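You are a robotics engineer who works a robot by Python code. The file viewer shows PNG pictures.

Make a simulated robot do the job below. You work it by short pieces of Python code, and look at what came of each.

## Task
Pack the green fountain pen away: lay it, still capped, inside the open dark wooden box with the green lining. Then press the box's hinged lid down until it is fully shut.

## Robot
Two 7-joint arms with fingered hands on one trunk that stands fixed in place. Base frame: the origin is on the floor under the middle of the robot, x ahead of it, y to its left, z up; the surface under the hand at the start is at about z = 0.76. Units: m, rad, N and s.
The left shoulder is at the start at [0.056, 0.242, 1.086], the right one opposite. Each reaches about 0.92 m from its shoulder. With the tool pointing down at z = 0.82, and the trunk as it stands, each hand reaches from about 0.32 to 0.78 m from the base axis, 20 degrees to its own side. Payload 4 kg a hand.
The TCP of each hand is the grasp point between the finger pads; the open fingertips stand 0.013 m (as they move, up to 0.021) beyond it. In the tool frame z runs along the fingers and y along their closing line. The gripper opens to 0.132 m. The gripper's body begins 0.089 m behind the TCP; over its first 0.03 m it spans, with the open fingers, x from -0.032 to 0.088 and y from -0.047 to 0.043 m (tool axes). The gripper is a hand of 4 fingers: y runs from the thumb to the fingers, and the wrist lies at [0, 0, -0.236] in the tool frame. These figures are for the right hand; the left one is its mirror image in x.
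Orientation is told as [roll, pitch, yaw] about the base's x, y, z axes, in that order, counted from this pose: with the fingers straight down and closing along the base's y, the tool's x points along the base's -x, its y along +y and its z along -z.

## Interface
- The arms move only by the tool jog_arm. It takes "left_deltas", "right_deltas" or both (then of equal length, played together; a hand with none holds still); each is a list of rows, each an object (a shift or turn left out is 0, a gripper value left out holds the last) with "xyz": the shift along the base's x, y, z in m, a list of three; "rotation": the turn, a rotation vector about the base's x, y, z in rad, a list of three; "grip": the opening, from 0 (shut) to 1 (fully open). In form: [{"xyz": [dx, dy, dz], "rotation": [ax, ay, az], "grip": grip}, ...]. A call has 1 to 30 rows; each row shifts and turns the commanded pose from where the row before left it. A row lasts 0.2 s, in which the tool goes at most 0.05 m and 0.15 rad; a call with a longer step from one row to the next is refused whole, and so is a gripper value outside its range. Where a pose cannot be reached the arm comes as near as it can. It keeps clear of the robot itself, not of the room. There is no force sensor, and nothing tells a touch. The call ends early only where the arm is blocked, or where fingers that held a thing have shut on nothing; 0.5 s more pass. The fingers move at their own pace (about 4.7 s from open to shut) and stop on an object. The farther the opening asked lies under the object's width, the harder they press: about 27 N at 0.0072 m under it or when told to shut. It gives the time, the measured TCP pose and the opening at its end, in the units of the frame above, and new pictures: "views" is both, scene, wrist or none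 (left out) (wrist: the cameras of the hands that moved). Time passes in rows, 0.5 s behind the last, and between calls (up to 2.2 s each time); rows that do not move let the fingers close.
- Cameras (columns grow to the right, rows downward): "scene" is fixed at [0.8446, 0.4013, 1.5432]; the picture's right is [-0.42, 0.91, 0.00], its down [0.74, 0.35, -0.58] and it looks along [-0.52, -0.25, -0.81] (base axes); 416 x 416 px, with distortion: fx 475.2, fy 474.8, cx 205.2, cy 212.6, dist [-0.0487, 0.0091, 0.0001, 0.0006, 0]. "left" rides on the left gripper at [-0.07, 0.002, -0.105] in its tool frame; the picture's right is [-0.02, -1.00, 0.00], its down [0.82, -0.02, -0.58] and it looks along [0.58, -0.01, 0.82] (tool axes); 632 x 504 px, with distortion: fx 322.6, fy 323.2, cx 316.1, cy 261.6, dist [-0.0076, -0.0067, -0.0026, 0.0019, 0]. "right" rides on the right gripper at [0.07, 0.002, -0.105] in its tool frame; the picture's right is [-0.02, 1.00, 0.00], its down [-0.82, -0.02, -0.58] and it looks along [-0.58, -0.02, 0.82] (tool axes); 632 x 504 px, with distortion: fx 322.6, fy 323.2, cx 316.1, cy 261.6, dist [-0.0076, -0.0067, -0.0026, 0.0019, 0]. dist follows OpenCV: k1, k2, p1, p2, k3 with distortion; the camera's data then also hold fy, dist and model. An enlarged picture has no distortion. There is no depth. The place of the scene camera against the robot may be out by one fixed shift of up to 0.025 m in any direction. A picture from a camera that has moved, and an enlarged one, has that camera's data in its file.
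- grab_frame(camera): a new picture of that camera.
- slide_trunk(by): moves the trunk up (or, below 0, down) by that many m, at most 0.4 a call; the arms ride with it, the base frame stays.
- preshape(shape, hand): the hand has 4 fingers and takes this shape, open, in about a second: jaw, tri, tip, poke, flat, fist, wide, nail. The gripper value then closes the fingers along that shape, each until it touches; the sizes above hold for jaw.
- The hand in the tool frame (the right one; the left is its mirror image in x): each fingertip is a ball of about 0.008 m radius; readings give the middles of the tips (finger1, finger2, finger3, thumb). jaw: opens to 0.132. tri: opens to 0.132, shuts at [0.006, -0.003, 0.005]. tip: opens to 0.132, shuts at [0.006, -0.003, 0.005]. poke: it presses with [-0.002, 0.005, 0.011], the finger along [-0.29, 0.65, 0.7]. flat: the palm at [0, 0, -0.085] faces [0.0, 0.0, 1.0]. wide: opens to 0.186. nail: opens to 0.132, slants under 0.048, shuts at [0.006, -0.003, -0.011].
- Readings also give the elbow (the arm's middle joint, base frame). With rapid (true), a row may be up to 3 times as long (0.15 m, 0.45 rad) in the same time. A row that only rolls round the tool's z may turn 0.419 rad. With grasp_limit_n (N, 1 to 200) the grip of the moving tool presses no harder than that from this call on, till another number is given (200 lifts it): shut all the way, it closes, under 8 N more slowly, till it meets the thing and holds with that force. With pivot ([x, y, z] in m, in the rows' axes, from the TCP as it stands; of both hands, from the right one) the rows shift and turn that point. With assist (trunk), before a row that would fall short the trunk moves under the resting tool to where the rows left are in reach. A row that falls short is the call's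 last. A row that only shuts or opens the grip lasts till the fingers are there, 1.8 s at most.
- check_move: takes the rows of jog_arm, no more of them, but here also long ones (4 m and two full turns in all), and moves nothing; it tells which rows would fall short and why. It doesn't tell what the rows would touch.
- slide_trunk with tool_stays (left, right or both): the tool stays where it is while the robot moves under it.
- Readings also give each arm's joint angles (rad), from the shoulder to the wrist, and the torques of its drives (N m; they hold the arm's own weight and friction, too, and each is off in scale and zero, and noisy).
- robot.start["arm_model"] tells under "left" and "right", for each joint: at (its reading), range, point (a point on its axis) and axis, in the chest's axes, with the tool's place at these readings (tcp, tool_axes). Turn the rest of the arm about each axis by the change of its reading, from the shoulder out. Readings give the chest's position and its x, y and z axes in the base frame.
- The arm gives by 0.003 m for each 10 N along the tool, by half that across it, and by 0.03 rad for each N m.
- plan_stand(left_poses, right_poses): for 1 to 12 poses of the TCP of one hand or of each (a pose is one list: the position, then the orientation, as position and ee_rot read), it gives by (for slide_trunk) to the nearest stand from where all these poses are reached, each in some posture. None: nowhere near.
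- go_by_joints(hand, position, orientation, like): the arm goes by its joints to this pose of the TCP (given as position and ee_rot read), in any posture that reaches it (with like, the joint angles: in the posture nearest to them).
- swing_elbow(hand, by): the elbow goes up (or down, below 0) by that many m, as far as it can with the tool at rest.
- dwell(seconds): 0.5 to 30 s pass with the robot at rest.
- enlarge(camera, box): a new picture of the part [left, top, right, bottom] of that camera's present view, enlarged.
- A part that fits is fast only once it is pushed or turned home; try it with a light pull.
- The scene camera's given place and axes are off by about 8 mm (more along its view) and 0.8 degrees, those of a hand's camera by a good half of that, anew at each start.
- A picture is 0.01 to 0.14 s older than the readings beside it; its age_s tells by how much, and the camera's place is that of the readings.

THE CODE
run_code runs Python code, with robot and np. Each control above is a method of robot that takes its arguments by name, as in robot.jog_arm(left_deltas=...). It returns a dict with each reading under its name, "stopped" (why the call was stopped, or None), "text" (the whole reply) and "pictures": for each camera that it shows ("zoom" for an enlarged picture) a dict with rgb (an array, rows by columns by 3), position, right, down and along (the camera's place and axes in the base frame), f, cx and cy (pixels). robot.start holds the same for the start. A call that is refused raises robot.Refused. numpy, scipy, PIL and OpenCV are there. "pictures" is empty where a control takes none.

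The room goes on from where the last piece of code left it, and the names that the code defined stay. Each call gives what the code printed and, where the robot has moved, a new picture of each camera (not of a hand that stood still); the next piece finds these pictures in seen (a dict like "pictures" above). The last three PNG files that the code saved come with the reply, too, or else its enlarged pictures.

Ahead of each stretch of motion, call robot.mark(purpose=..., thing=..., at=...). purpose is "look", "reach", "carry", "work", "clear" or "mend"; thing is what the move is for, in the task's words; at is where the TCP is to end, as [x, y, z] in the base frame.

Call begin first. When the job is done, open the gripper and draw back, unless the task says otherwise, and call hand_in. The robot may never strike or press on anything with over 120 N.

Request:
begin()

```text
The code runs in /workdir/runs/start0.
time: 0.0
left_position: [0.4269, 0.433, 1.0527]
left_ee_rot: [-0.001, -0.001, 0.001]
left_gripper_width: 0.1318
left_shape: jaw
left_fingertips: [[-0.0188, 0.0741, 0.0053], [0.0185, 0.0737, 0.0052], [0.0172, -0.0739, 0.0055], [-0.0182, -0.0737, 0.0047]]
left_joint angles: [2.194, 1.293, -1.538, 1.833, -1.297, 2.011, -0.969]
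left_joint torques: [10.58, -6.7, 6.68, -1.5, -0.03, 0.05, -0.02]
left_elbow: [0.1704, 0.5759, 1.1441]
right_position: [0.5436, 0.0233, 1.073]
right_ee_rot: [0.001, -0.001, 0.002]
right_gripper_width: 0.1321
right_shape: jaw
right_fingertips: [[0.0177, 0.074, 0.0052], [-0.0176, 0.0742, 0.0052], [-0.0191, -0.0736, 0.0054], [0.0176, -0.0736, 0.0055]]
right_joint angles: [2.03, 0.099, -1.377, 1.19, -1.347, 1.888, 2.73]
right_joint torques: [23.38, 1.83, 8.03, -0.32, 0.02, 0.0, 0.02]
right_elbow: [0.3892, -0.2469, 1.1995]
trunk travel left (down, up): [-0.314, 0.441]
chest position: [0.037, 0.0003, 1.0862]
chest axes: [[0.9899, 0.0004, -0.1417], [-0.0004, 1.0, -0.0001], [0.1417, 0.0001, 0.9899]]
at 0 s; pictures: scene, right, left
```

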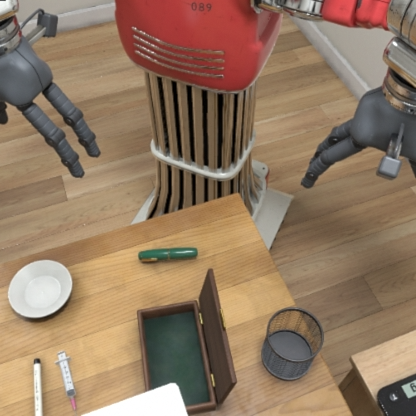

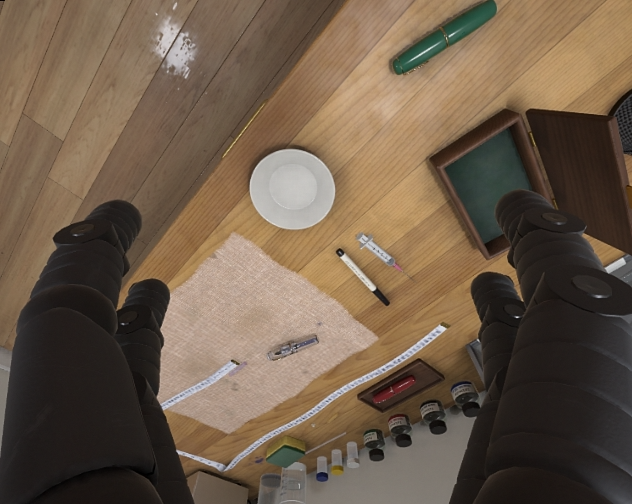

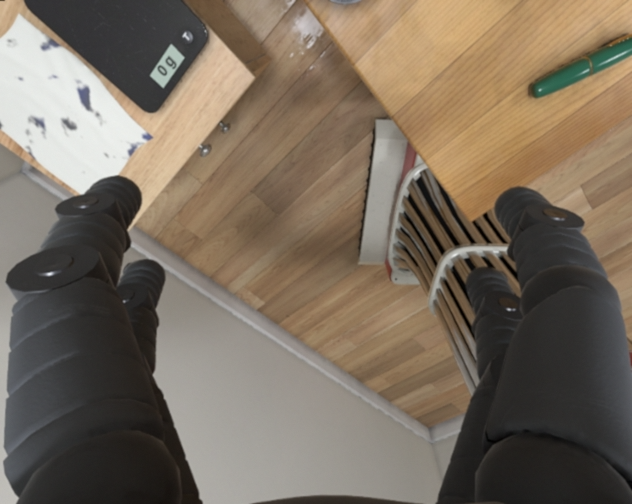

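```python
import pprint
S=robot.start
print(S.keys())
for k,v in S['pictures'].items():
    print(k,{a:(b if a!='rgb' else b.shape) for a,b in v.items()})
pprint.pprint(S['arm_model'])
from PIL import Image
z1=robot.enlarge(camera='scene',box=[120,220,260,416])
print(z1['text'])
Image.fromarray(z1['pictures']['zoom']['rgb']).save('z1.png')
z2=robot.enlarge(camera='right',box=[380,0,632,270])
Image.fromarray(z2['pictures']['zoom']['rgb']).save('z2.png')
for z in (z1,z2):print({a:(b if a!='rgb' else b.shape) for a,b in z['pictures']['zoom'].items()})
```

```text
dict_keys(['stopped', 'text', 'time', 'left_position', 'left_ee_rot', 'left_gripper_width', 'left_shape', 'left_fingertips', 'left_joint angles', 'left_joint torques', 'left_elbow', 'right_position', 'right_ee_rot', 'right_gripper_width', 'right_shape', 'right_fingertips', 'right_joint angles', 'right_joint torques', 'right_elbow', 'trunk travel left (down, up)', 'chest position', 'chest axes', 'pictures', 'arm_model'])
scene {'position': array([0.8446, 0.4013, 1.5432]), 'right': array([-0.4243,  0.9055,  0.    ]), 'down': array([ 0.7379,  0.3458, -0.5796]), 'along': array([-0.5248, -0.2459, -0.8149]), 'f': 475.2, 'cx': 205.2, 'cy': 212.6, 'fy': 474.8, 'dist': array([-0.0487,  0.0091,  0.0001,  0.0006,  0.    ]), 'model': 'radial', 'age_s': 0.125, 'rgb': (416, 416, 3)}
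right {'position': array([0.4747, 0.0229, 1.1786]), 'right': array([0.0251, 0.9997, 0.0013]), 'down': array([ 0.817 , -0.0212,  0.5761]), 'along': array([ 0.576 , -0.0134, -0.8173]), 'f': 322.6, 'cx': 316.1, 'cy': 261.6, 'fy': 323.2, 'dist': array([-0.0076, -0.0067, -0.0026,  0.0019,  0.    ]), 'model': 'radial', 'age_s': 0.015, 'rgb': (504, 632, 3)}
left {'position': array([0.4952, 0.4343, 1.1581]), 'right': array([ 0.0262, -0.9997, -0.0011]), 'down': array([-0.8155, -0.022 ,  0.5785]), 'along': array([-0.5783, -0.0142, -0.8157]), 'f': 322.6, 'cx': 316.1, 'cy': 261.6, 'fy': 323.2, 'dist': array([-0.0076, -0.0067, -0.0026,  0.0019,  0.    ]), 'model': 'radial', 'age_s': 0.042, 'rgb': (504, 632, 3)}
{'left': {'at': [2.19353,
                 1.29399,
                 -1.53729,
                 1.83225,
                 -1.29661,
                 2.01097,
                 -0.96779],
          'axis': [[0.0, -1.0, -0.0001],
                   [-0.5841, -0.0001, 0.8117],
                   [-0.2218, -0.9619, -0.1597],
                   [0.61, -0.0091, -0.7924],
                   [-0.6776, 0.5125, -0.5275],
                   [0.5608, 0.8241, 0.0804],
                   [-0.1418, 0.0, 0.9899]],
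          'point': [[0.0188, 0.1704, 0.0014],
                    [0.0188, 0.2423, 0.0014],
                    [0.0423, 0.3444, 0.0183],
                    [0.1207, 0.574, 0.076],
                    [0.2041, 0.547, 0.1406],
                    [0.3545, 0.4332, 0.2576],
                    [0.3623, 0.4332, 0.2032]],
          'range': [[-1.15192, 2.96706],
                    [-0.40143, 2.56563],
                    [-2.56563, 2.56563],
                    [0.03491, 2.51327],
                    [-2.86234, 2.86234],
                    [-2.00713, 2.00713],
                    [-3.00197, 3.00197]],
          'slides': [False, False, False, False, False, False, False],
          'tcp': [0.388, 0.4332, 0.0237],
          'tool_axes': [[-0.9899, -0.0007, -0.1418],
                        [-0.0007, 1.0, 0.0],
                        [0.1418, 0.0, -0.9899]]},
 'right': {'at': [2.03069,
                  0.09948,
                  -1.37776,
                  1.19084,
                  -1.34722,
                  1.88827,
                  2.729],
           'axis': [[0.0, -1.0, -0.0001],
                    [0.4447, 0.0001, -0.8957],
                    [0.8913, -0.0994, 0.4425],
                    [-0.4535, -0.191, 0.8705],
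                    [0.3325, 0.87, 0.3641],
                    [-0.9069, 0.4009, -0.1299],
                    [0.1422, 0.001, -0.9898]],
           'point': [[0.0188, -0.1705, 0.0014],
                     [0.0188, -0.2425, 0.0014],
                     [0.1133, -0.253, 0.0483],
                     [0.334, -0.2475, 0.1645],
                     [0.3942, -0.1706, 0.2127],
                     [0.468, 0.0225, 0.2935],
                     [0.4758, 0.0225, 0.2391]],
           'range': [[-1.15192, 2.96706],
                     [-0.40143, 2.56563],
                     [-2.56563, 2.56563],
                     [0.03491, 2.51327],
                     [-2.86234, 2.86234],
                     [-2.00713, 2.00713],
                     [-3.00197, 3.00197]],
           'slides': [False, False, False, False, False, False, False],
           'tcp': [0.5016, 0.0227, 0.0596],
           'tool_axes': [[-0.9898, -0.0001, -0.1422],
                         [-0.0003, 1.0, 0.001],
                         [0.1422, 0.001, -0.9898]]}}
2.10 times; it has an f, cx and cy of its own
{'position': array([0.8446, 0.4013, 1.5432]), 'right': array([-0.4243,  0.9055,  0.    ]), 'down': array([ 0.7379,  0.3458, -0.5796]), 'along': array([-0.5248, -0.2459, -0.8149]), 'f': 997.0, 'cx': 240.3, 'cy': -15.7, 'age_s': 0.125, 'rgb': (416, 416, 3)}
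{'position': array([0.4747, 0.0229, 1.1786]), 'right': array([0.0251, 0.9997, 0.0013]), 'down': array([ 0.817 , -0.0212,  0.5761]), 'along': array([ 0.576 , -0.0134, -0.8173]), 'f': 590.9, 'cx': 16.4, 'cy': 487.1, 'age_s': 0.015, 'rgb': (504, 632, 3)}
at 0 s; pictures: z1.png, z2.png
```

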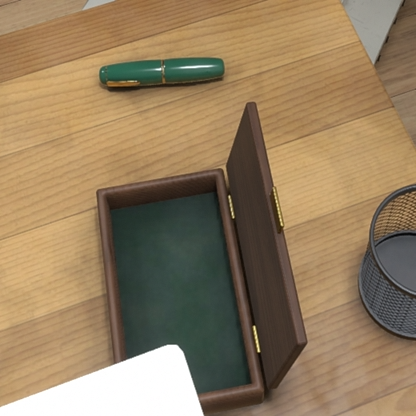

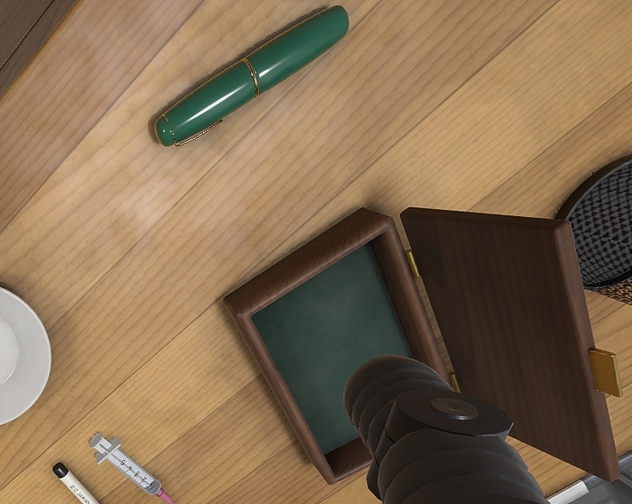

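```python
def Z(cam,box,name):
    z=robot.enlarge(camera=cam,box=box)['pictures']['zoom']
    im=Image.fromarray(z['rgb'])
    im.resize((im.width*2,im.height*2),Image.LANCZOS).save(name+'.png')
    return z
a=Z('scene',[0,0,416,416],'a')
b=Z('right',[0,0,632,504],'b')
c=Z('left',[0,0,632,504],'c')
for z in (a,b,c):print({a:(b if a!='rgb' else b.shape) for a,b in z.items()})
```

```text
{'position': array([0.8446, 0.4013, 1.5432]), 'right': array([-0.4243,  0.9055,  0.    ]), 'down': array([ 0.7379,  0.3458, -0.5796]), 'along': array([-0.5248, -0.2459, -0.8149]), 'f': 466.2, 'cx': 205.3, 'cy': 212.5, 'age_s': 0.125, 'rgb': (416, 416, 3)}
{'position': array([0.4747, 0.0229, 1.1786]), 'right': array([0.0251, 0.9997, 0.0013]), 'down': array([ 0.817 , -0.0212,  0.5761]), 'along': array([ 0.576 , -0.0134, -0.8173]), 'f': 311.5, 'cx': 318.5, 'cy': 258.8, 'age_s': 0.015, 'rgb': (504, 632, 3)}
{'position': array([0.4952, 0.4343, 1.1581]), 'right': array([ 0.0262, -0.9997, -0.0011]), 'down': array([-0.8155, -0.022 ,  0.5785]), 'along': array([-0.5783, -0.0142, -0.8157]), 'f': 311.5, 'cx': 318.5, 'cy': 258.8, 'age_s': 0.042, 'rgb': (504, 632, 3)}
at 0 s; pictures: a.png, b.png, c.png
```

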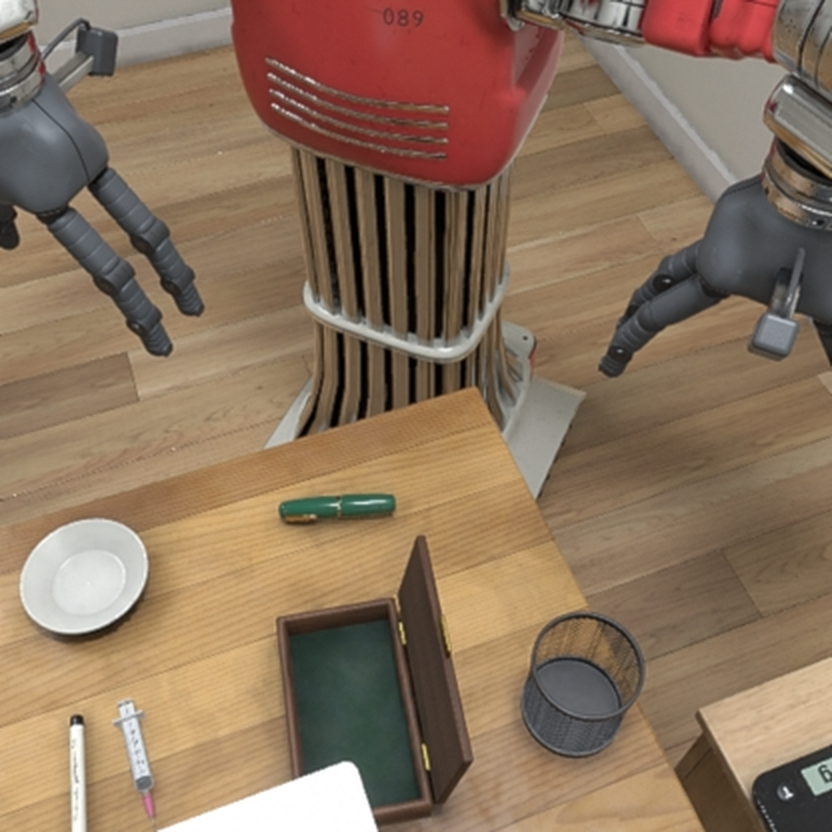

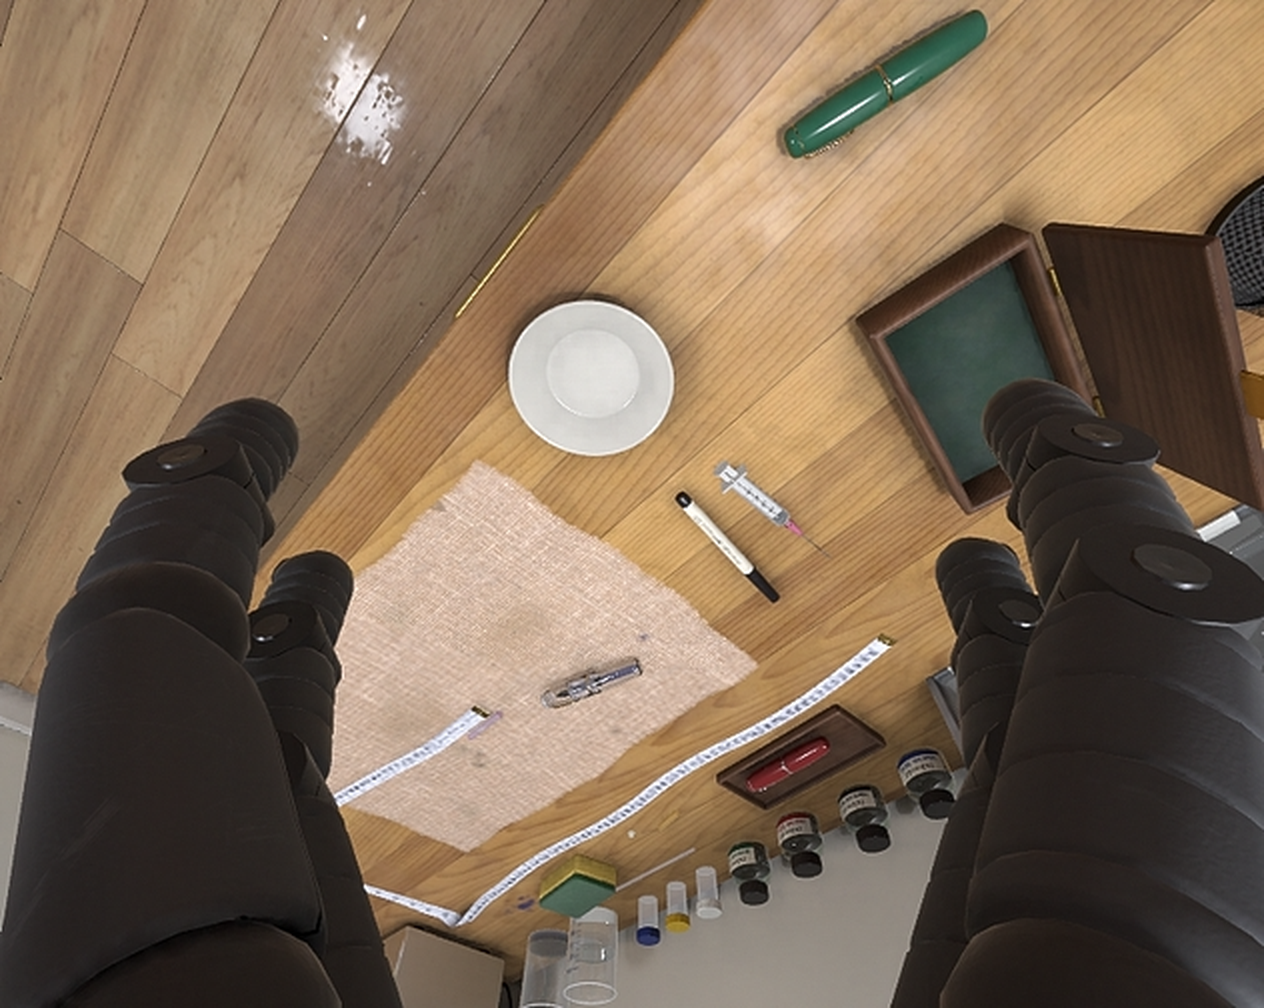

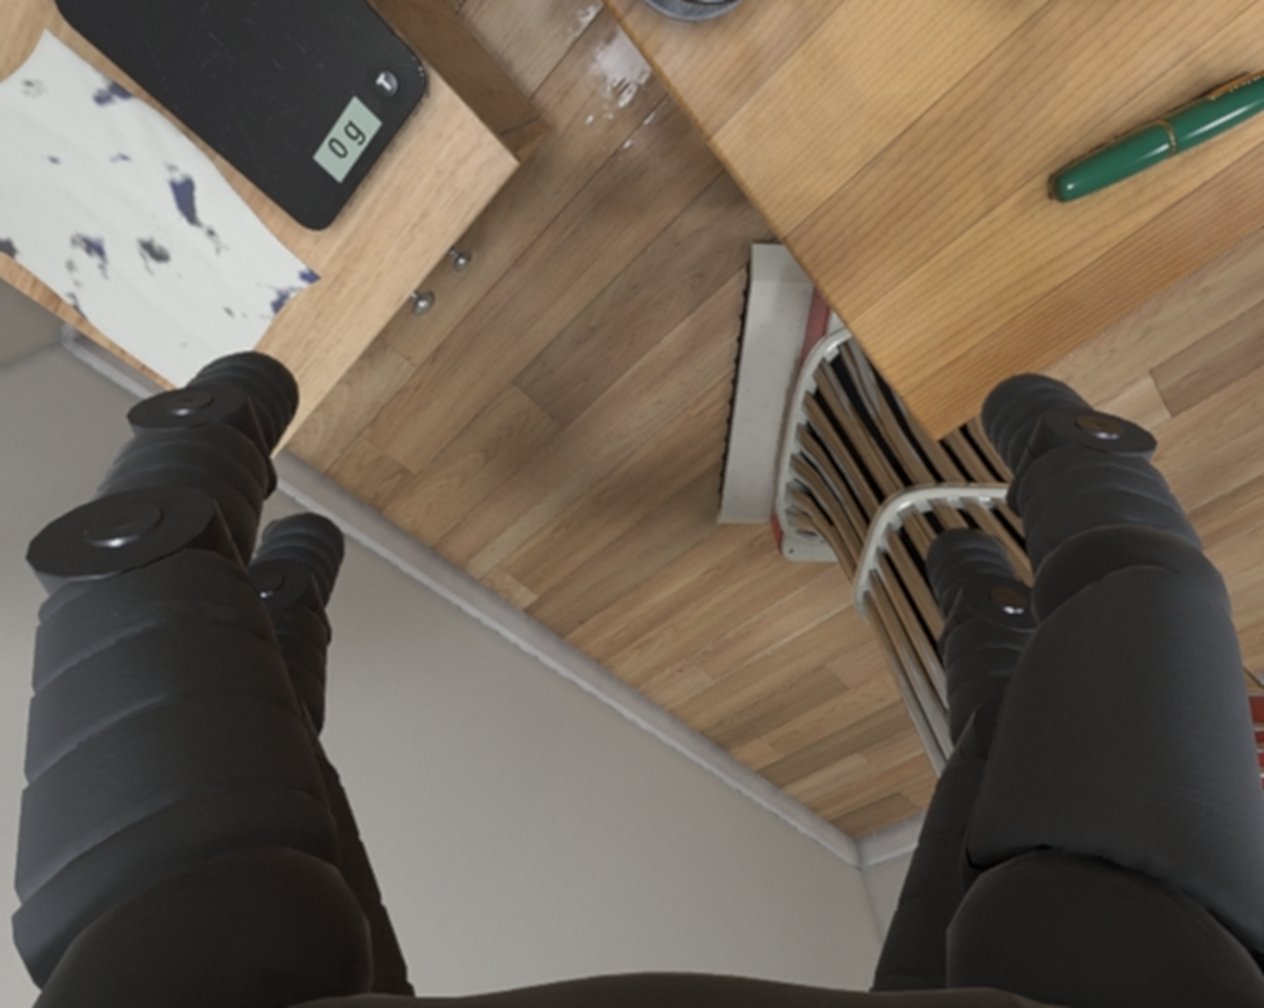

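```python
a=Z('scene',[125,260,245,416],'a')
b=Z('right',[420,90,632,270],'b')
c=Z('right',[430,220,632,440],'c')
for z in (a,b,c):print({a:(b if a!='rgb' else b.shape) for a,b in z.items()})
```

```text
{'position': array([0.8446, 0.4013, 1.5432]), 'right': array([-0.4243,  0.9055,  0.    ]), 'down': array([ 0.7379,  0.3458, -0.5796]), 'along': array([-0.5248, -0.2459, -0.8149]), 'f': 1249.2, 'cx': 261.8, 'cy': -124.8, 'age_s': 0.125, 'rgb': (416, 416, 3)}
{'position': array([0.4747, 0.0229, 1.1786]), 'right': array([0.0251, 0.9997, 0.0013]), 'down': array([ 0.817 , -0.0212,  0.5761]), 'along': array([ 0.576 , -0.0134, -0.8173]), 'f': 894.4, 'cx': -270.8, 'cy': 478.4, 'age_s': 0.015, 'rgb': (504, 632, 3)}
{'position': array([0.4747, 0.0229, 1.1786]), 'right': array([0.0251, 0.9997, 0.0013]), 'down': array([ 0.817 , -0.0212,  0.5761]), 'along': array([ 0.576 , -0.0134, -0.8173]), 'f': 725.3, 'cx': -123.5, 'cy': 92.9, 'age_s': 0.015, 'rgb': (504, 632, 3)}
at 0 s; pictures: a.png, b.png, c.png
```

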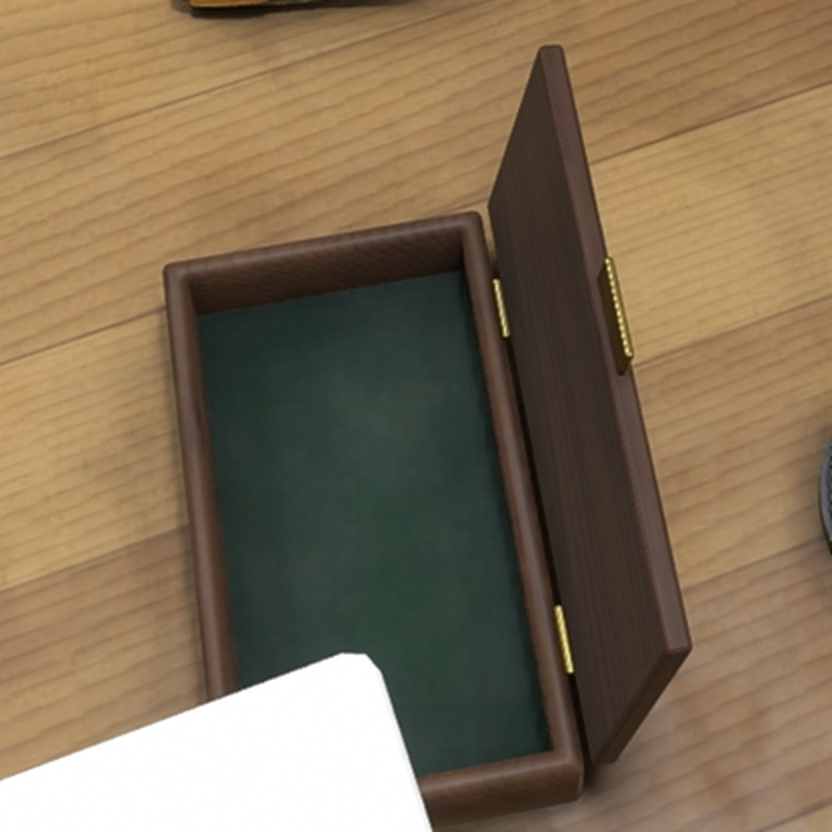

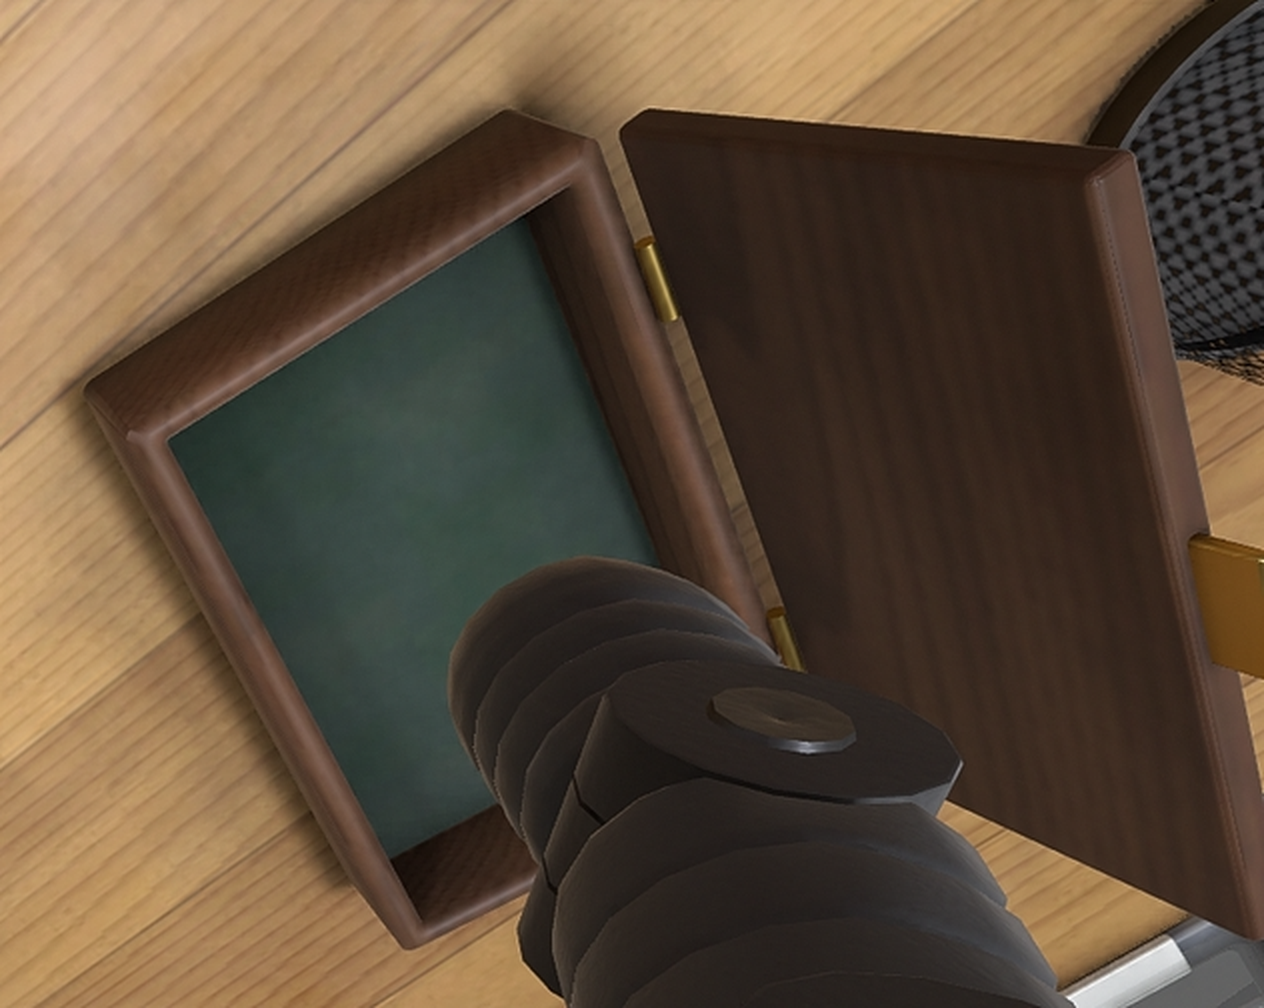

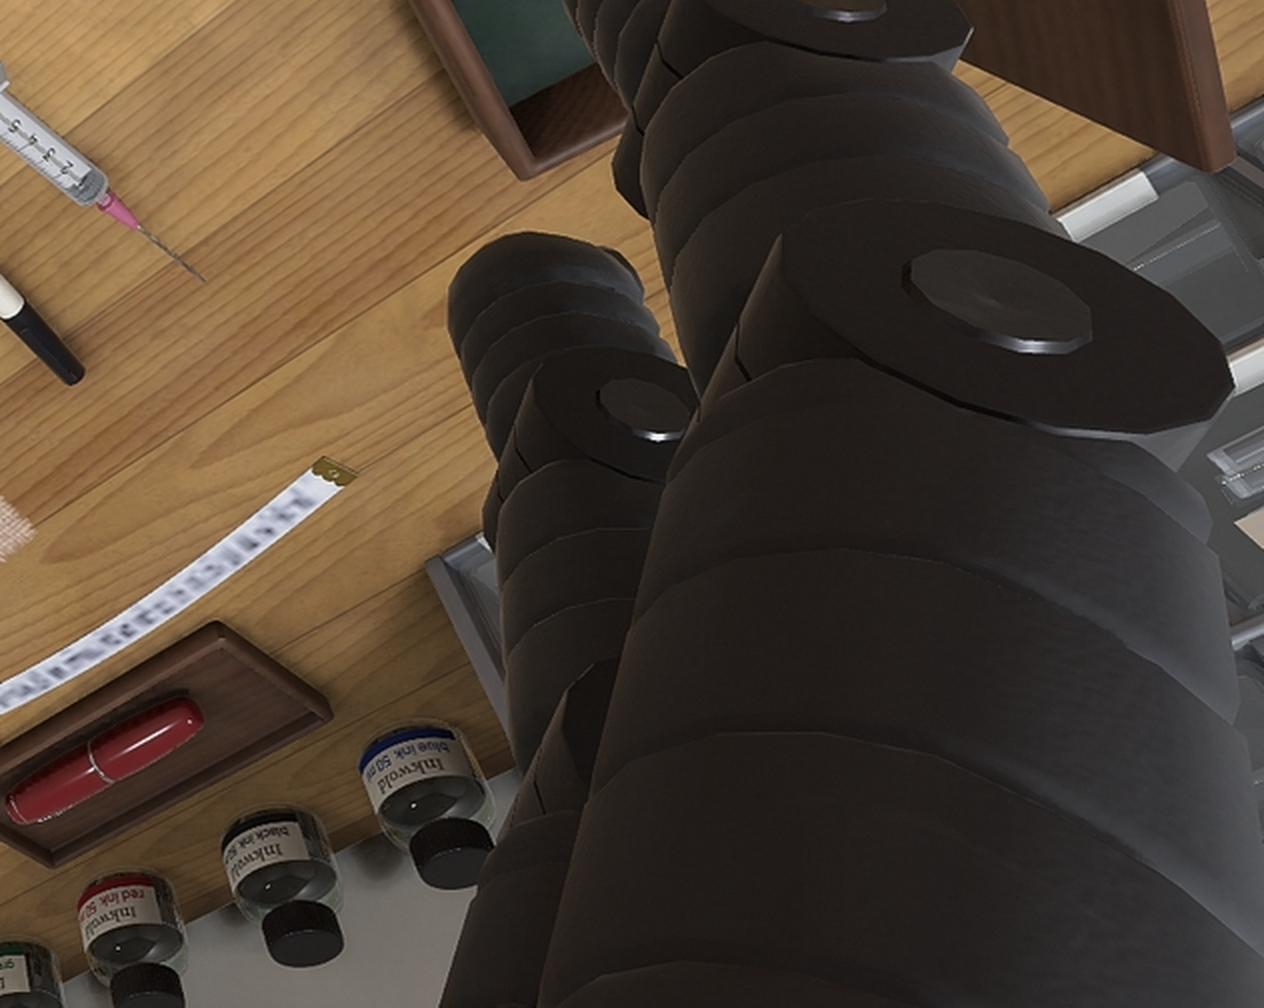

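```python
def ray(p,u,v,s=2):
    # pixel in s-times resized undistorted picture
    u=(u+0.5)/s-0.5; v=(v+0.5)/s-0.5
    d=p['along']+p['right']*(u-p['cx'])/p['f']+p['down']*(v-p['cy'])/p.get('fy',p['f'])
    return np.array(p['position']),d/np.linalg.norm(d)
def onz(r,z):
    o,d=r; return o+d*(z-o[2])/d[2]
def tri(*rs):
    A=np.zeros((3,3));B=np.zeros(3)
    for o,d in rs:
        M=np.eye(3)-np.outer(d,d);A+=M;B+=M@o
    x=np.linalg.solve(A,B)
    return x,[round(float(np.linalg.norm(np.cross(x-o,d))),4) for o,d in rs]
np.set_printoptions(precision=4,suppress=True)
sa,rb,rc=a,b,c
pairs={'near front outer top':((168,266),(128,436)),
'near hinge outer top':((478,214),(592,143)),
'near front inner':((187,279),(168,439)),
'near hinge inner':((462,226),(570,184)),
'hinge1 near':((497,281),(644,241)),
'hinge1 far':((506,336),(669,319)),
'hinge2 near':((560,607),(776,612)),
'lid top near inner':((541,48),(1092,180)),
'lid top near outer':((561,46),(1131,152)),
'clasp near base':((603,272),(1192,537)),
}
for k,(p,q) in pairs.items(): print(k,*tri(ray(sa,*p),ray(rb,*q)))
print('lid top far inner',*tri(ray(sa,670,652),ray(rc,1207,172)))
print('lid top far outer',*tri(ray(sa,691,648),ray(rc,1236,162)))
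for z in (0.9,1.0,1.1,1.2,1.3,1.4):print(z,onz(ray(sa,365,650),z),onz(ray(sa,0,780),z),onz(ray(sa,432,830),z))
a=Z('scene',[130,220,210,290],'a')
b=Z('right',[380,0,510,90],'b')
c=Z('left',[510,20,632,120],'c')
```

```text
near front outer top [0.6022 0.1616 0.8116] [0.0028, 0.0028]
near hinge outer top [0.5464 0.241  0.8104] [0.0046, 0.0046]
near front inner [0.6032 0.1696 0.8119] [0.0023, 0.0023]
near hinge inner [0.5532 0.2384 0.8121] [0.0048, 0.0048]
hinge1 near [0.5646 0.2565 0.8115] [0.0044, 0.0044]
hinge1 far [0.5798 0.2668 0.8117] [0.0044, 0.0044]
hinge2 near [0.6462 0.3159 0.8084] [0.004, 0.004]
lid top near inner [0.5331 0.2565 0.9086] [0.0046, 0.0046]
lid top near outer [0.5296 0.2612 0.9075] [0.0047, 0.0047]
clasp near base [0.5878 0.3002 0.9076] [0.0047, 0.0047]
lid top far inner [0.6706 0.3565 0.9038] [0.0037, 0.0037]
lid top far outer [0.6676 0.3609 0.9044] [0.0036, 0.0036]
0.9 [0.6987 0.2887 0.9   ] [0.7641 0.2222 0.9   ] [0.7296 0.3229 0.9   ]
1.0 [0.7213 0.3062 1.    ] [0.7766 0.25   1.    ] [0.7475 0.335  1.    ]
1.1 [0.744  0.3237 1.1   ] [0.7891 0.2779 1.1   ] [0.7654 0.3472 1.1   ]
1.2 [0.7667 0.3412 1.2   ] [0.8017 0.3057 1.2   ] [0.7832 0.3594 1.2   ]
1.3 [0.7894 0.3587 1.3   ] [0.8142 0.3336 1.3   ] [0.8011 0.3716 1.3   ]
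1.4 [0.8121 0.3762 1.4   ] [0.8267 0.3614 1.4   ] [0.819  0.3838 1.4   ]
at 0 s; pictures: a.png, b.png, c.png
```

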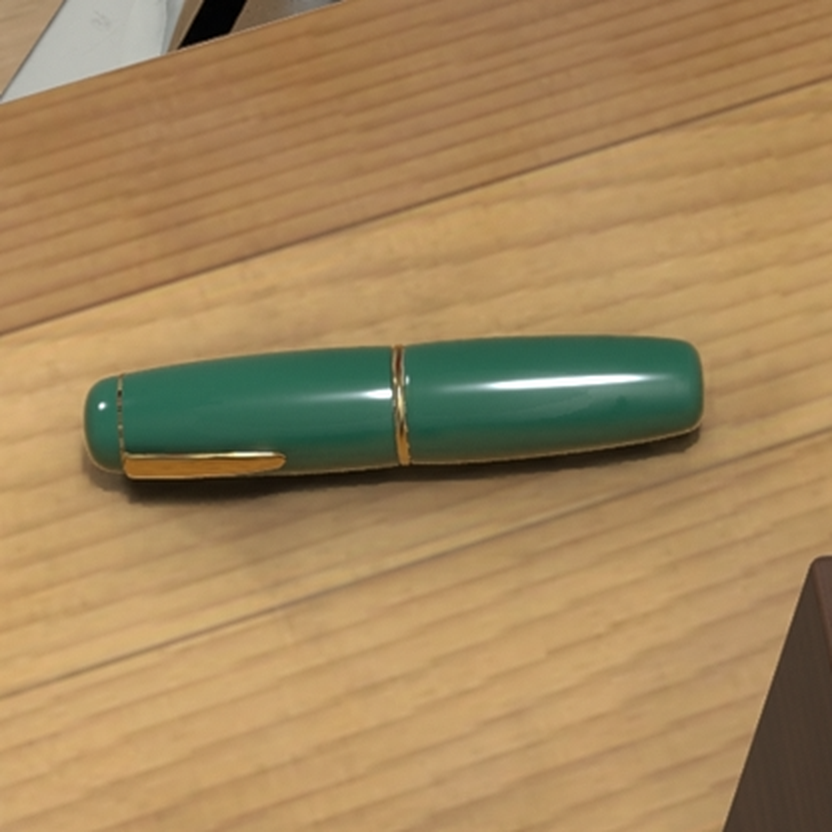

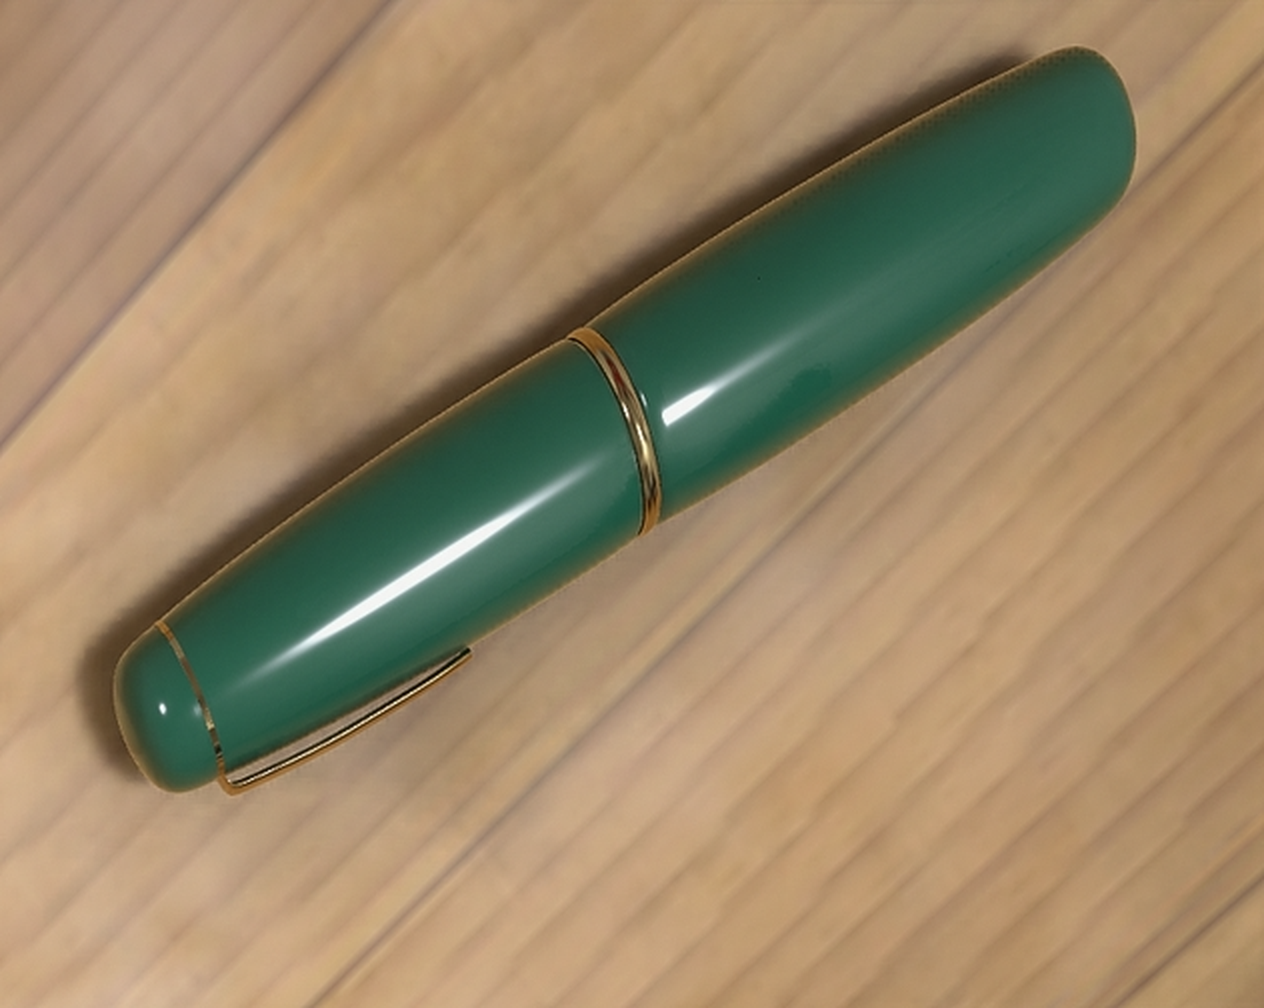

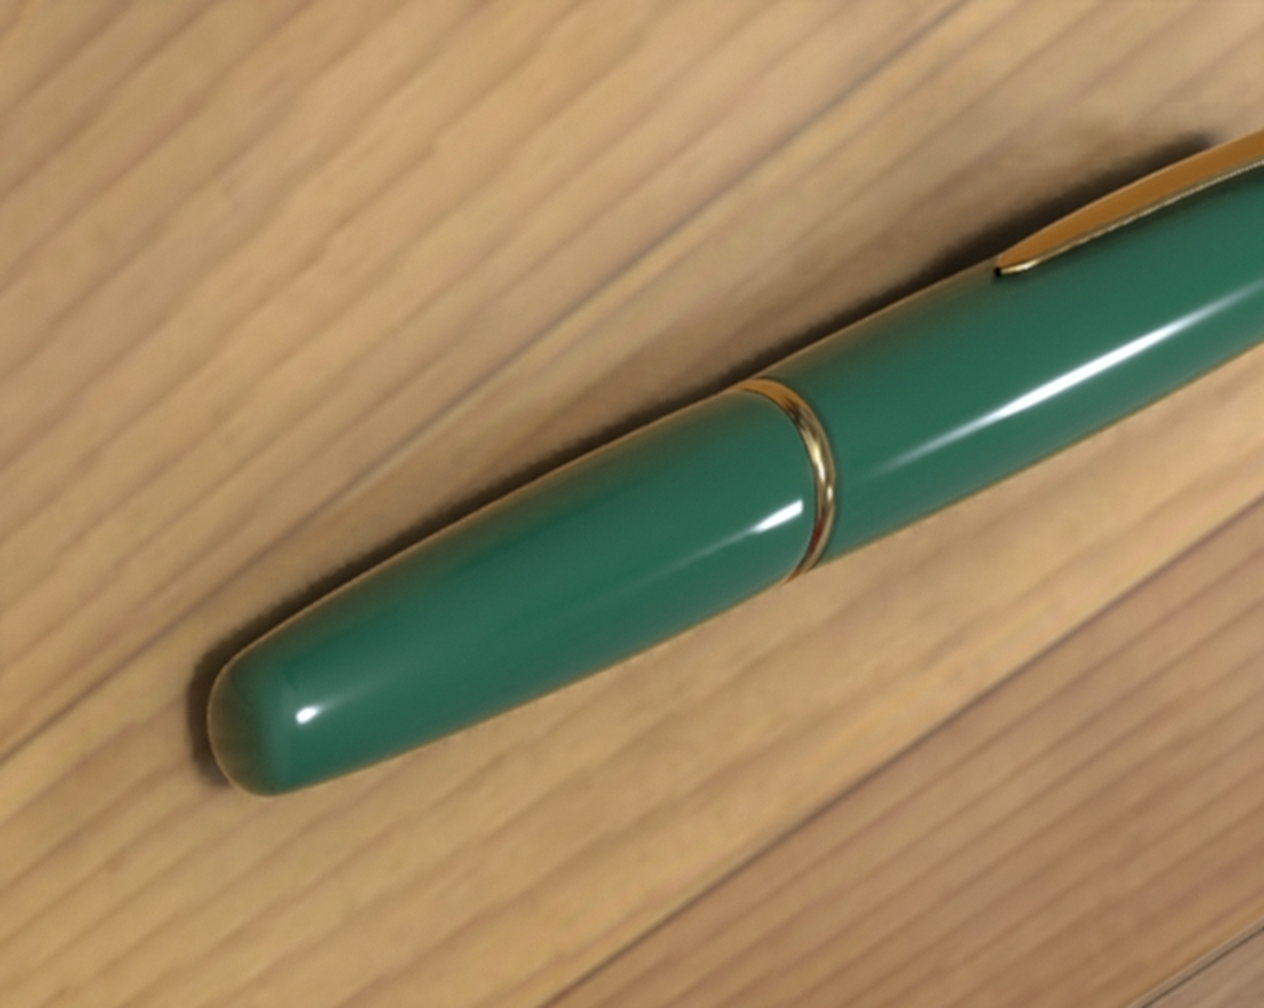

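```python
ps,pr,pl=a,b,c
R=[ray(ps,401,405),ray(pr,614,431),ray(pl,775,480)]
print('ring all',*tri(*R)); print('ring r,l',*tri(R[1],R[2])); print('ring s,r',*tri(R[0],R[1]));print('ring s,l',*tri(R[0],R[2]))
E=[ray(ps,704,384),ray(pr,1125,110),ray(pl,215,735)]
print('end all',*tri(*E)); print('end r,l',*tri(E[1],E[2]))
C=[ray(ps,84,425),ray(pr,128,728)]
print('cap',*tri(*C))
T=[ray(ps,286,461),ray(pr,470,652),ray(pl,997,266)]
print('clip',*tri(*T),*tri(T[1],T[2]))
for z in (0.765,0.77,0.78):
    print(z)
    for L in (R,E,C):print([onz(r,z) for r in L])
    print('dia',np.linalg.norm(onz(ray(pr,578,328),z)-onz(ray(pr,649,534),z)))
```

```text
ring all [0.4754 0.154  0.7809] [0.0074, 0.0061, 0.0058]
ring r,l [0.4781 0.1553 0.7729] [0.0033, 0.0033]
ring s,r [0.4778 0.1513 0.7931] [0.0043, 0.0043]
ring s,l [0.4715 0.1534 0.7782] [0.0058, 0.0058]
end all [0.4496 0.2012 0.7799] [0.0087, 0.0066, 0.0064]
end r,l [0.4524 0.2032 0.7708] [0.0031, 0.0031]
cap [0.5039 0.1036 0.7939] [0.0029, 0.0029]
clip [0.4946 0.1417 0.7822] [0.0074, 0.0063, 0.0062] [0.4975 0.143  0.774 ] [0.0037, 0.0037]
0.765
[array([0.4602, 0.1443, 0.765 ]), array([0.4816, 0.1576, 0.765 ]), array([0.4743, 0.1497, 0.765 ])]
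[array([0.4327, 0.1925, 0.765 ]), array([0.4552, 0.2054, 0.765 ]), array([0.4485, 0.1998, 0.765 ])]
[array([0.4884, 0.094 , 0.765 ]), array([0.5083, 0.1075, 0.765 ])]
dia 0.022094486018265885
0.77
[array([0.4627, 0.146 , 0.77  ]), array([0.4815, 0.156 , 0.77  ]), array([0.4746, 0.1533, 0.77  ])]
[array([0.4354, 0.1938, 0.77  ]), array([0.4554, 0.2032, 0.77  ]), array([0.4491, 0.2027, 0.77  ])]
[array([0.4907, 0.096 , 0.77  ]), array([0.5079, 0.1065, 0.77  ])]
dia 0.021827386332358385
0.78
[array([0.4676, 0.1493, 0.78  ]), array([0.4813, 0.1527, 0.78  ]), array([0.4751, 0.1606, 0.78  ])]
[array([0.4407, 0.1965, 0.78  ]), array([0.4559, 0.1988, 0.78  ]), array([0.4503, 0.2087, 0.78  ])]
[array([0.4953, 0.0999, 0.78  ]), array([0.5071, 0.1045, 0.78  ])]
dia 0.021293186960543473
at 0 s; pictures: none, as the robot has not moved
```

```python
from scipy.spatial.transform import Rotation as Rot
for k,(p,q) in pairs.items():
    print(k,onz(ray(rb,*q),0.791))
print('bottom corners',onz(ray(rb,84,390),0.761),onz(ray(rb,508,108),0.761))
print('far front top',onz(ray(rb,408,950),0.791),'inner',onz(ray(rb,424,920),0.791))
print('cabinet',onz(ray(rc,428,565),0.761))
def ease(n):
    t=np.linspace(0,1,n+1); return 0.5-0.5*np.cos(np.pi*t)
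def line(d,rv,n,grip=None):
    s=np.diff(ease(n)); rows=[]
    for k in s:
        r={'xyz':(np.array(d)*k).tolist(),'rotation':(np.array(rv)*k).tolist()}
        if grip is not None:r['grip']=grip
        rows.append(r)
    return rows
L0=np.array(S['left_position'])
rows=[{'xyz':(np.array([0.478,0.155,0.86])-L0).tolist(),'rotation':[0,0,np.radians(-61.5)]},{'xyz':[0,0,-0.082]},{'xyz':[0,0,0.07]},{'xyz':[0.17,0.1,0],'rotation':[0,0,np.radians(97.5)]},{'xyz':[0,0,-0.065]}]
print(robot.check_move(left_deltas=rows)['text'])
rr=[{'xyz':[-0.02,-0.14,0],'rotation':[0,0,0.7]}]+[{'xyz':[0,0,0]}]*4
print(robot.check_move(left_deltas=rows,right_deltas=rr)['text'])
print(robot.plan_stand(right_poses=[[0.478,0.155,0.778,0,0,np.radians(118.5)],[0.65,0.26,0.785,0,0,np.radians(36)]])['text'])
```

```text
near front outer top [0.6114 0.1672 0.791 ]
near hinge outer top [0.5537 0.2491 0.791 ]
near front inner [0.6123 0.1762 0.791 ]
near hinge inner [0.5614 0.2472 0.791 ]
hinge1 near [0.573  0.2662 0.791 ]
hinge1 far [0.589  0.2772 0.791 ]
hinge2 near [0.6572 0.3266 0.791 ]
lid top near inner [0.5633 0.3531 0.791 ]
lid top near outer [0.5582 0.3583 0.791 ]
clasp near base [0.6411 0.4141 0.791 ]
bottom corners [0.6108 0.1661 0.761 ] [0.5524 0.2462 0.761 ]
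far front top [0.752  0.2676 0.791 ] inner [0.7425 0.2691 0.791 ]
cabinet [0.9767 0.3024 0.761 ]
every row is in reach
left fingertips at the last pose, as now bent (base frame): [[0.617, 0.326, 0.78], [0.588, 0.305, 0.78], [0.675, 0.185, 0.78], [0.704, 0.206, 0.78]]
every row is in reach
left fingertips at the last pose, as now bent (base frame): [[0.617, 0.326, 0.78], [0.588, 0.305, 0.78], [0.675, 0.185, 0.78], [0.704, 0.206, 0.78]]
right fingertips at the last pose, as now bent (base frame): [[0.461, -0.072, 1.069], [0.489, -0.049, 1.069], [0.584, -0.162, 1.069], [0.557, -0.185, 1.069]]
by: None
at 0 s; pictures: scene
```

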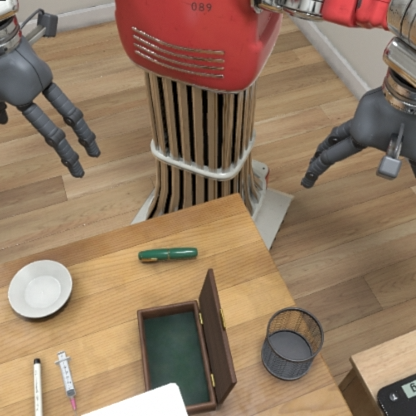

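```python
tgt=np.array([0.478,0.155,0.85])
lr=line(tgt-L0,[0,0,np.radians(-61.5)],15,grip=0.40)
rr=line([-0.02,-0.12,0],[0,0,1.0],12)+[{'xyz':[0,0,0]}]*3
ck=robot.check_move(left_deltas=lr,right_deltas=rr)['text'];print(ck)
if ck.startswith('every row'):
    robot.mark(purpose='reach',thing='green fountain pen',at=[0.478,0.155,0.779])
    r=robot.jog_arm(left_deltas=lr,right_deltas=rr,views='both');print(r['text'])
```

```text
every row is in reach
left fingertips at the last pose, as now bent (base frame): [[0.55, 0.175, 0.847], [0.533, 0.207, 0.847], [0.403, 0.136, 0.847], [0.42, 0.104, 0.847]]
right fingertips at the last pose, as now bent (base frame): [[0.451, -0.072, 1.069], [0.47, -0.042, 1.069], [0.595, -0.122, 1.069], [0.575, -0.152, 1.069]]
time: 4.0
left_position: [0.4764, 0.1559, 0.8515]
left_ee_rot: [0.002, -0.001, -1.072]
left_gripper_width: 0.0523
left_shape: jaw
left_fingertips: [[-0.0178, 0.0344, 0.0054], [0.0177, 0.034, 0.0048], [0.018, -0.0337, 0.0063], [-0.0175, -0.034, 0.0051]]
left_joint angles: [1.805, 0.724, -1.67, 1.969, -1.525, 1.51, -1.403]
left_joint torques: [16.42, -1.4, 7.5, -0.53, -0.07, 0.01, 0.01]
left_elbow: [0.3385, 0.456, 1.1088]
right_position: [0.5232, -0.0979, 1.0743]
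right_ee_rot: [0.005, -0.005, 1.002]
right_gripper_width: 0.1321
right_shape: jaw
right_fingertips: [[0.0177, 0.074, 0.0052], [-0.0176, 0.0742, 0.0052], [-0.0191, -0.0736, 0.0054], [0.0176, -0.0736, 0.0055]]
right_joint angles: [2.171, 0.45, -1.58, 1.517, -1.161, 1.773, 1.677]
right_joint torques: [21.12, 0.2, 9.03, -2.32, 0.0, 0.06, -0.03]
right_elbow: [0.3519, -0.3692, 1.2333]
left joints allow a turn about the tool's z of: [1.571, -4.363]
right joints allow a turn about the tool's z of: [1.396, -4.712]
trunk travel left (down, up): [-0.314, 0.441]
chest position: [0.037, 0.0002, 1.0863]
chest axes: [[0.9899, 0.0003, -0.1416], [-0.0003, 1.0, 0.0], [0.1416, 0.0, 0.9899]]
at 4 s; pictures: scene, right, left
```

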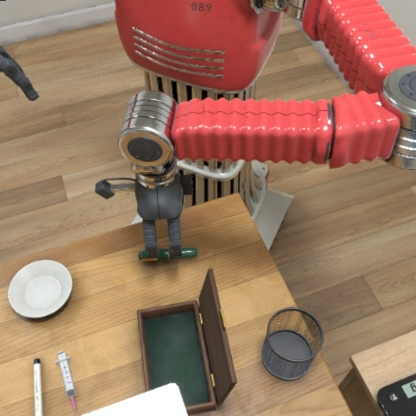

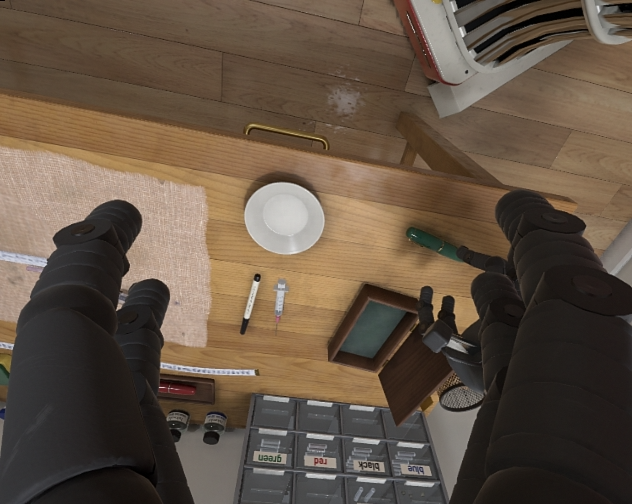

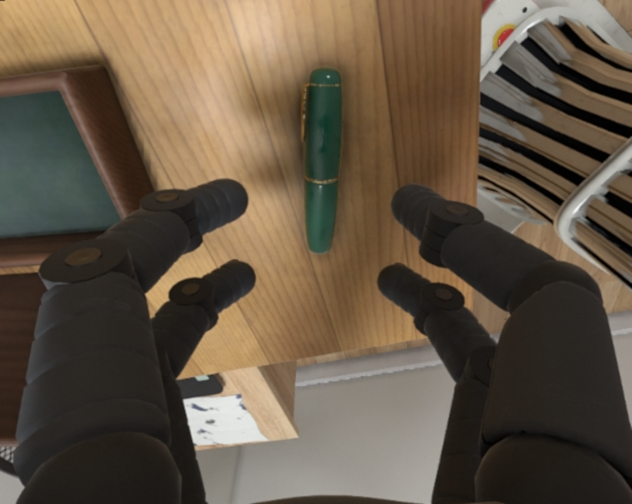

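```python
a=Z('left',[200,50,450,270],'a')
b=Z('left',[0,30,260,290],'b')
c=Z('right',[310,260,510,440],'c')
for z in (a,b,c):print({a:(b if a!='rgb' else b.shape) for a,b in z.items()})
def proj(p,X,s=1):
    d=np.array(X)-p['position']; z=d@p['along']
    return np.array([(p['cx']+p['f']*(d@p['right'])/z+0.5)*s-0.5,(p['cy']+p.get('fy',p['f'])*(d@p['down'])/z+0.5)*s-0.5])
for z in (0.9,0.95,1.0,1.05,1.1):print(z,proj(seen['right'],onz(ray(sa,365,650),z)),proj(seen['right'],onz(ray(sa,0,780),z)))
```

```text
{'position': array([0.5111, 0.0956, 0.9571]), 'right': array([-0.8655, -0.5009, -0.0009]), 'down': array([-0.4098,  0.707 ,  0.5764]), 'along': array([-0.2881,  0.4992, -0.8171]), 'f': 738.9, 'cx': 296.6, 'cy': 484.6, 'age_s': 0.036, 'rgb': (504, 632, 3)}
{'position': array([0.5111, 0.0956, 0.9571]), 'right': array([-0.8655, -0.5009, -0.0009]), 'down': array([-0.4098,  0.707 ,  0.5764]), 'along': array([-0.2881,  0.4992, -0.8171]), 'f': 610.9, 'cx': 636.1, 'cy': 447.8, 'age_s': 0.036, 'rgb': (504, 632, 3)}
{'position': array([ 0.4838, -0.1564,  1.1783]), 'right': array([-0.8284,  0.5602,  0.0019]), 'down': array([0.4561, 0.6724, 0.5829]), 'along': array([ 0.3253,  0.4837, -0.8125]), 'f': 894.8, 'cx': 54.0, 'cy': 4.4, 'age_s': 0.043, 'rgb': (504, 632, 3)}
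0.9 [360.7994 410.1923] [302.7836 403.8091]
0.95 [360.887  447.4932] [303.7455 442.0061]
1.0 [360.9873 490.2651] [304.8476 485.7753]
1.05 [361.1035 539.8068] [306.1232 536.432 ]
1.1 [361.2397 597.8639] [307.6167 595.741 ]
at 4 s; pictures: a.png, b.png, c.png
```

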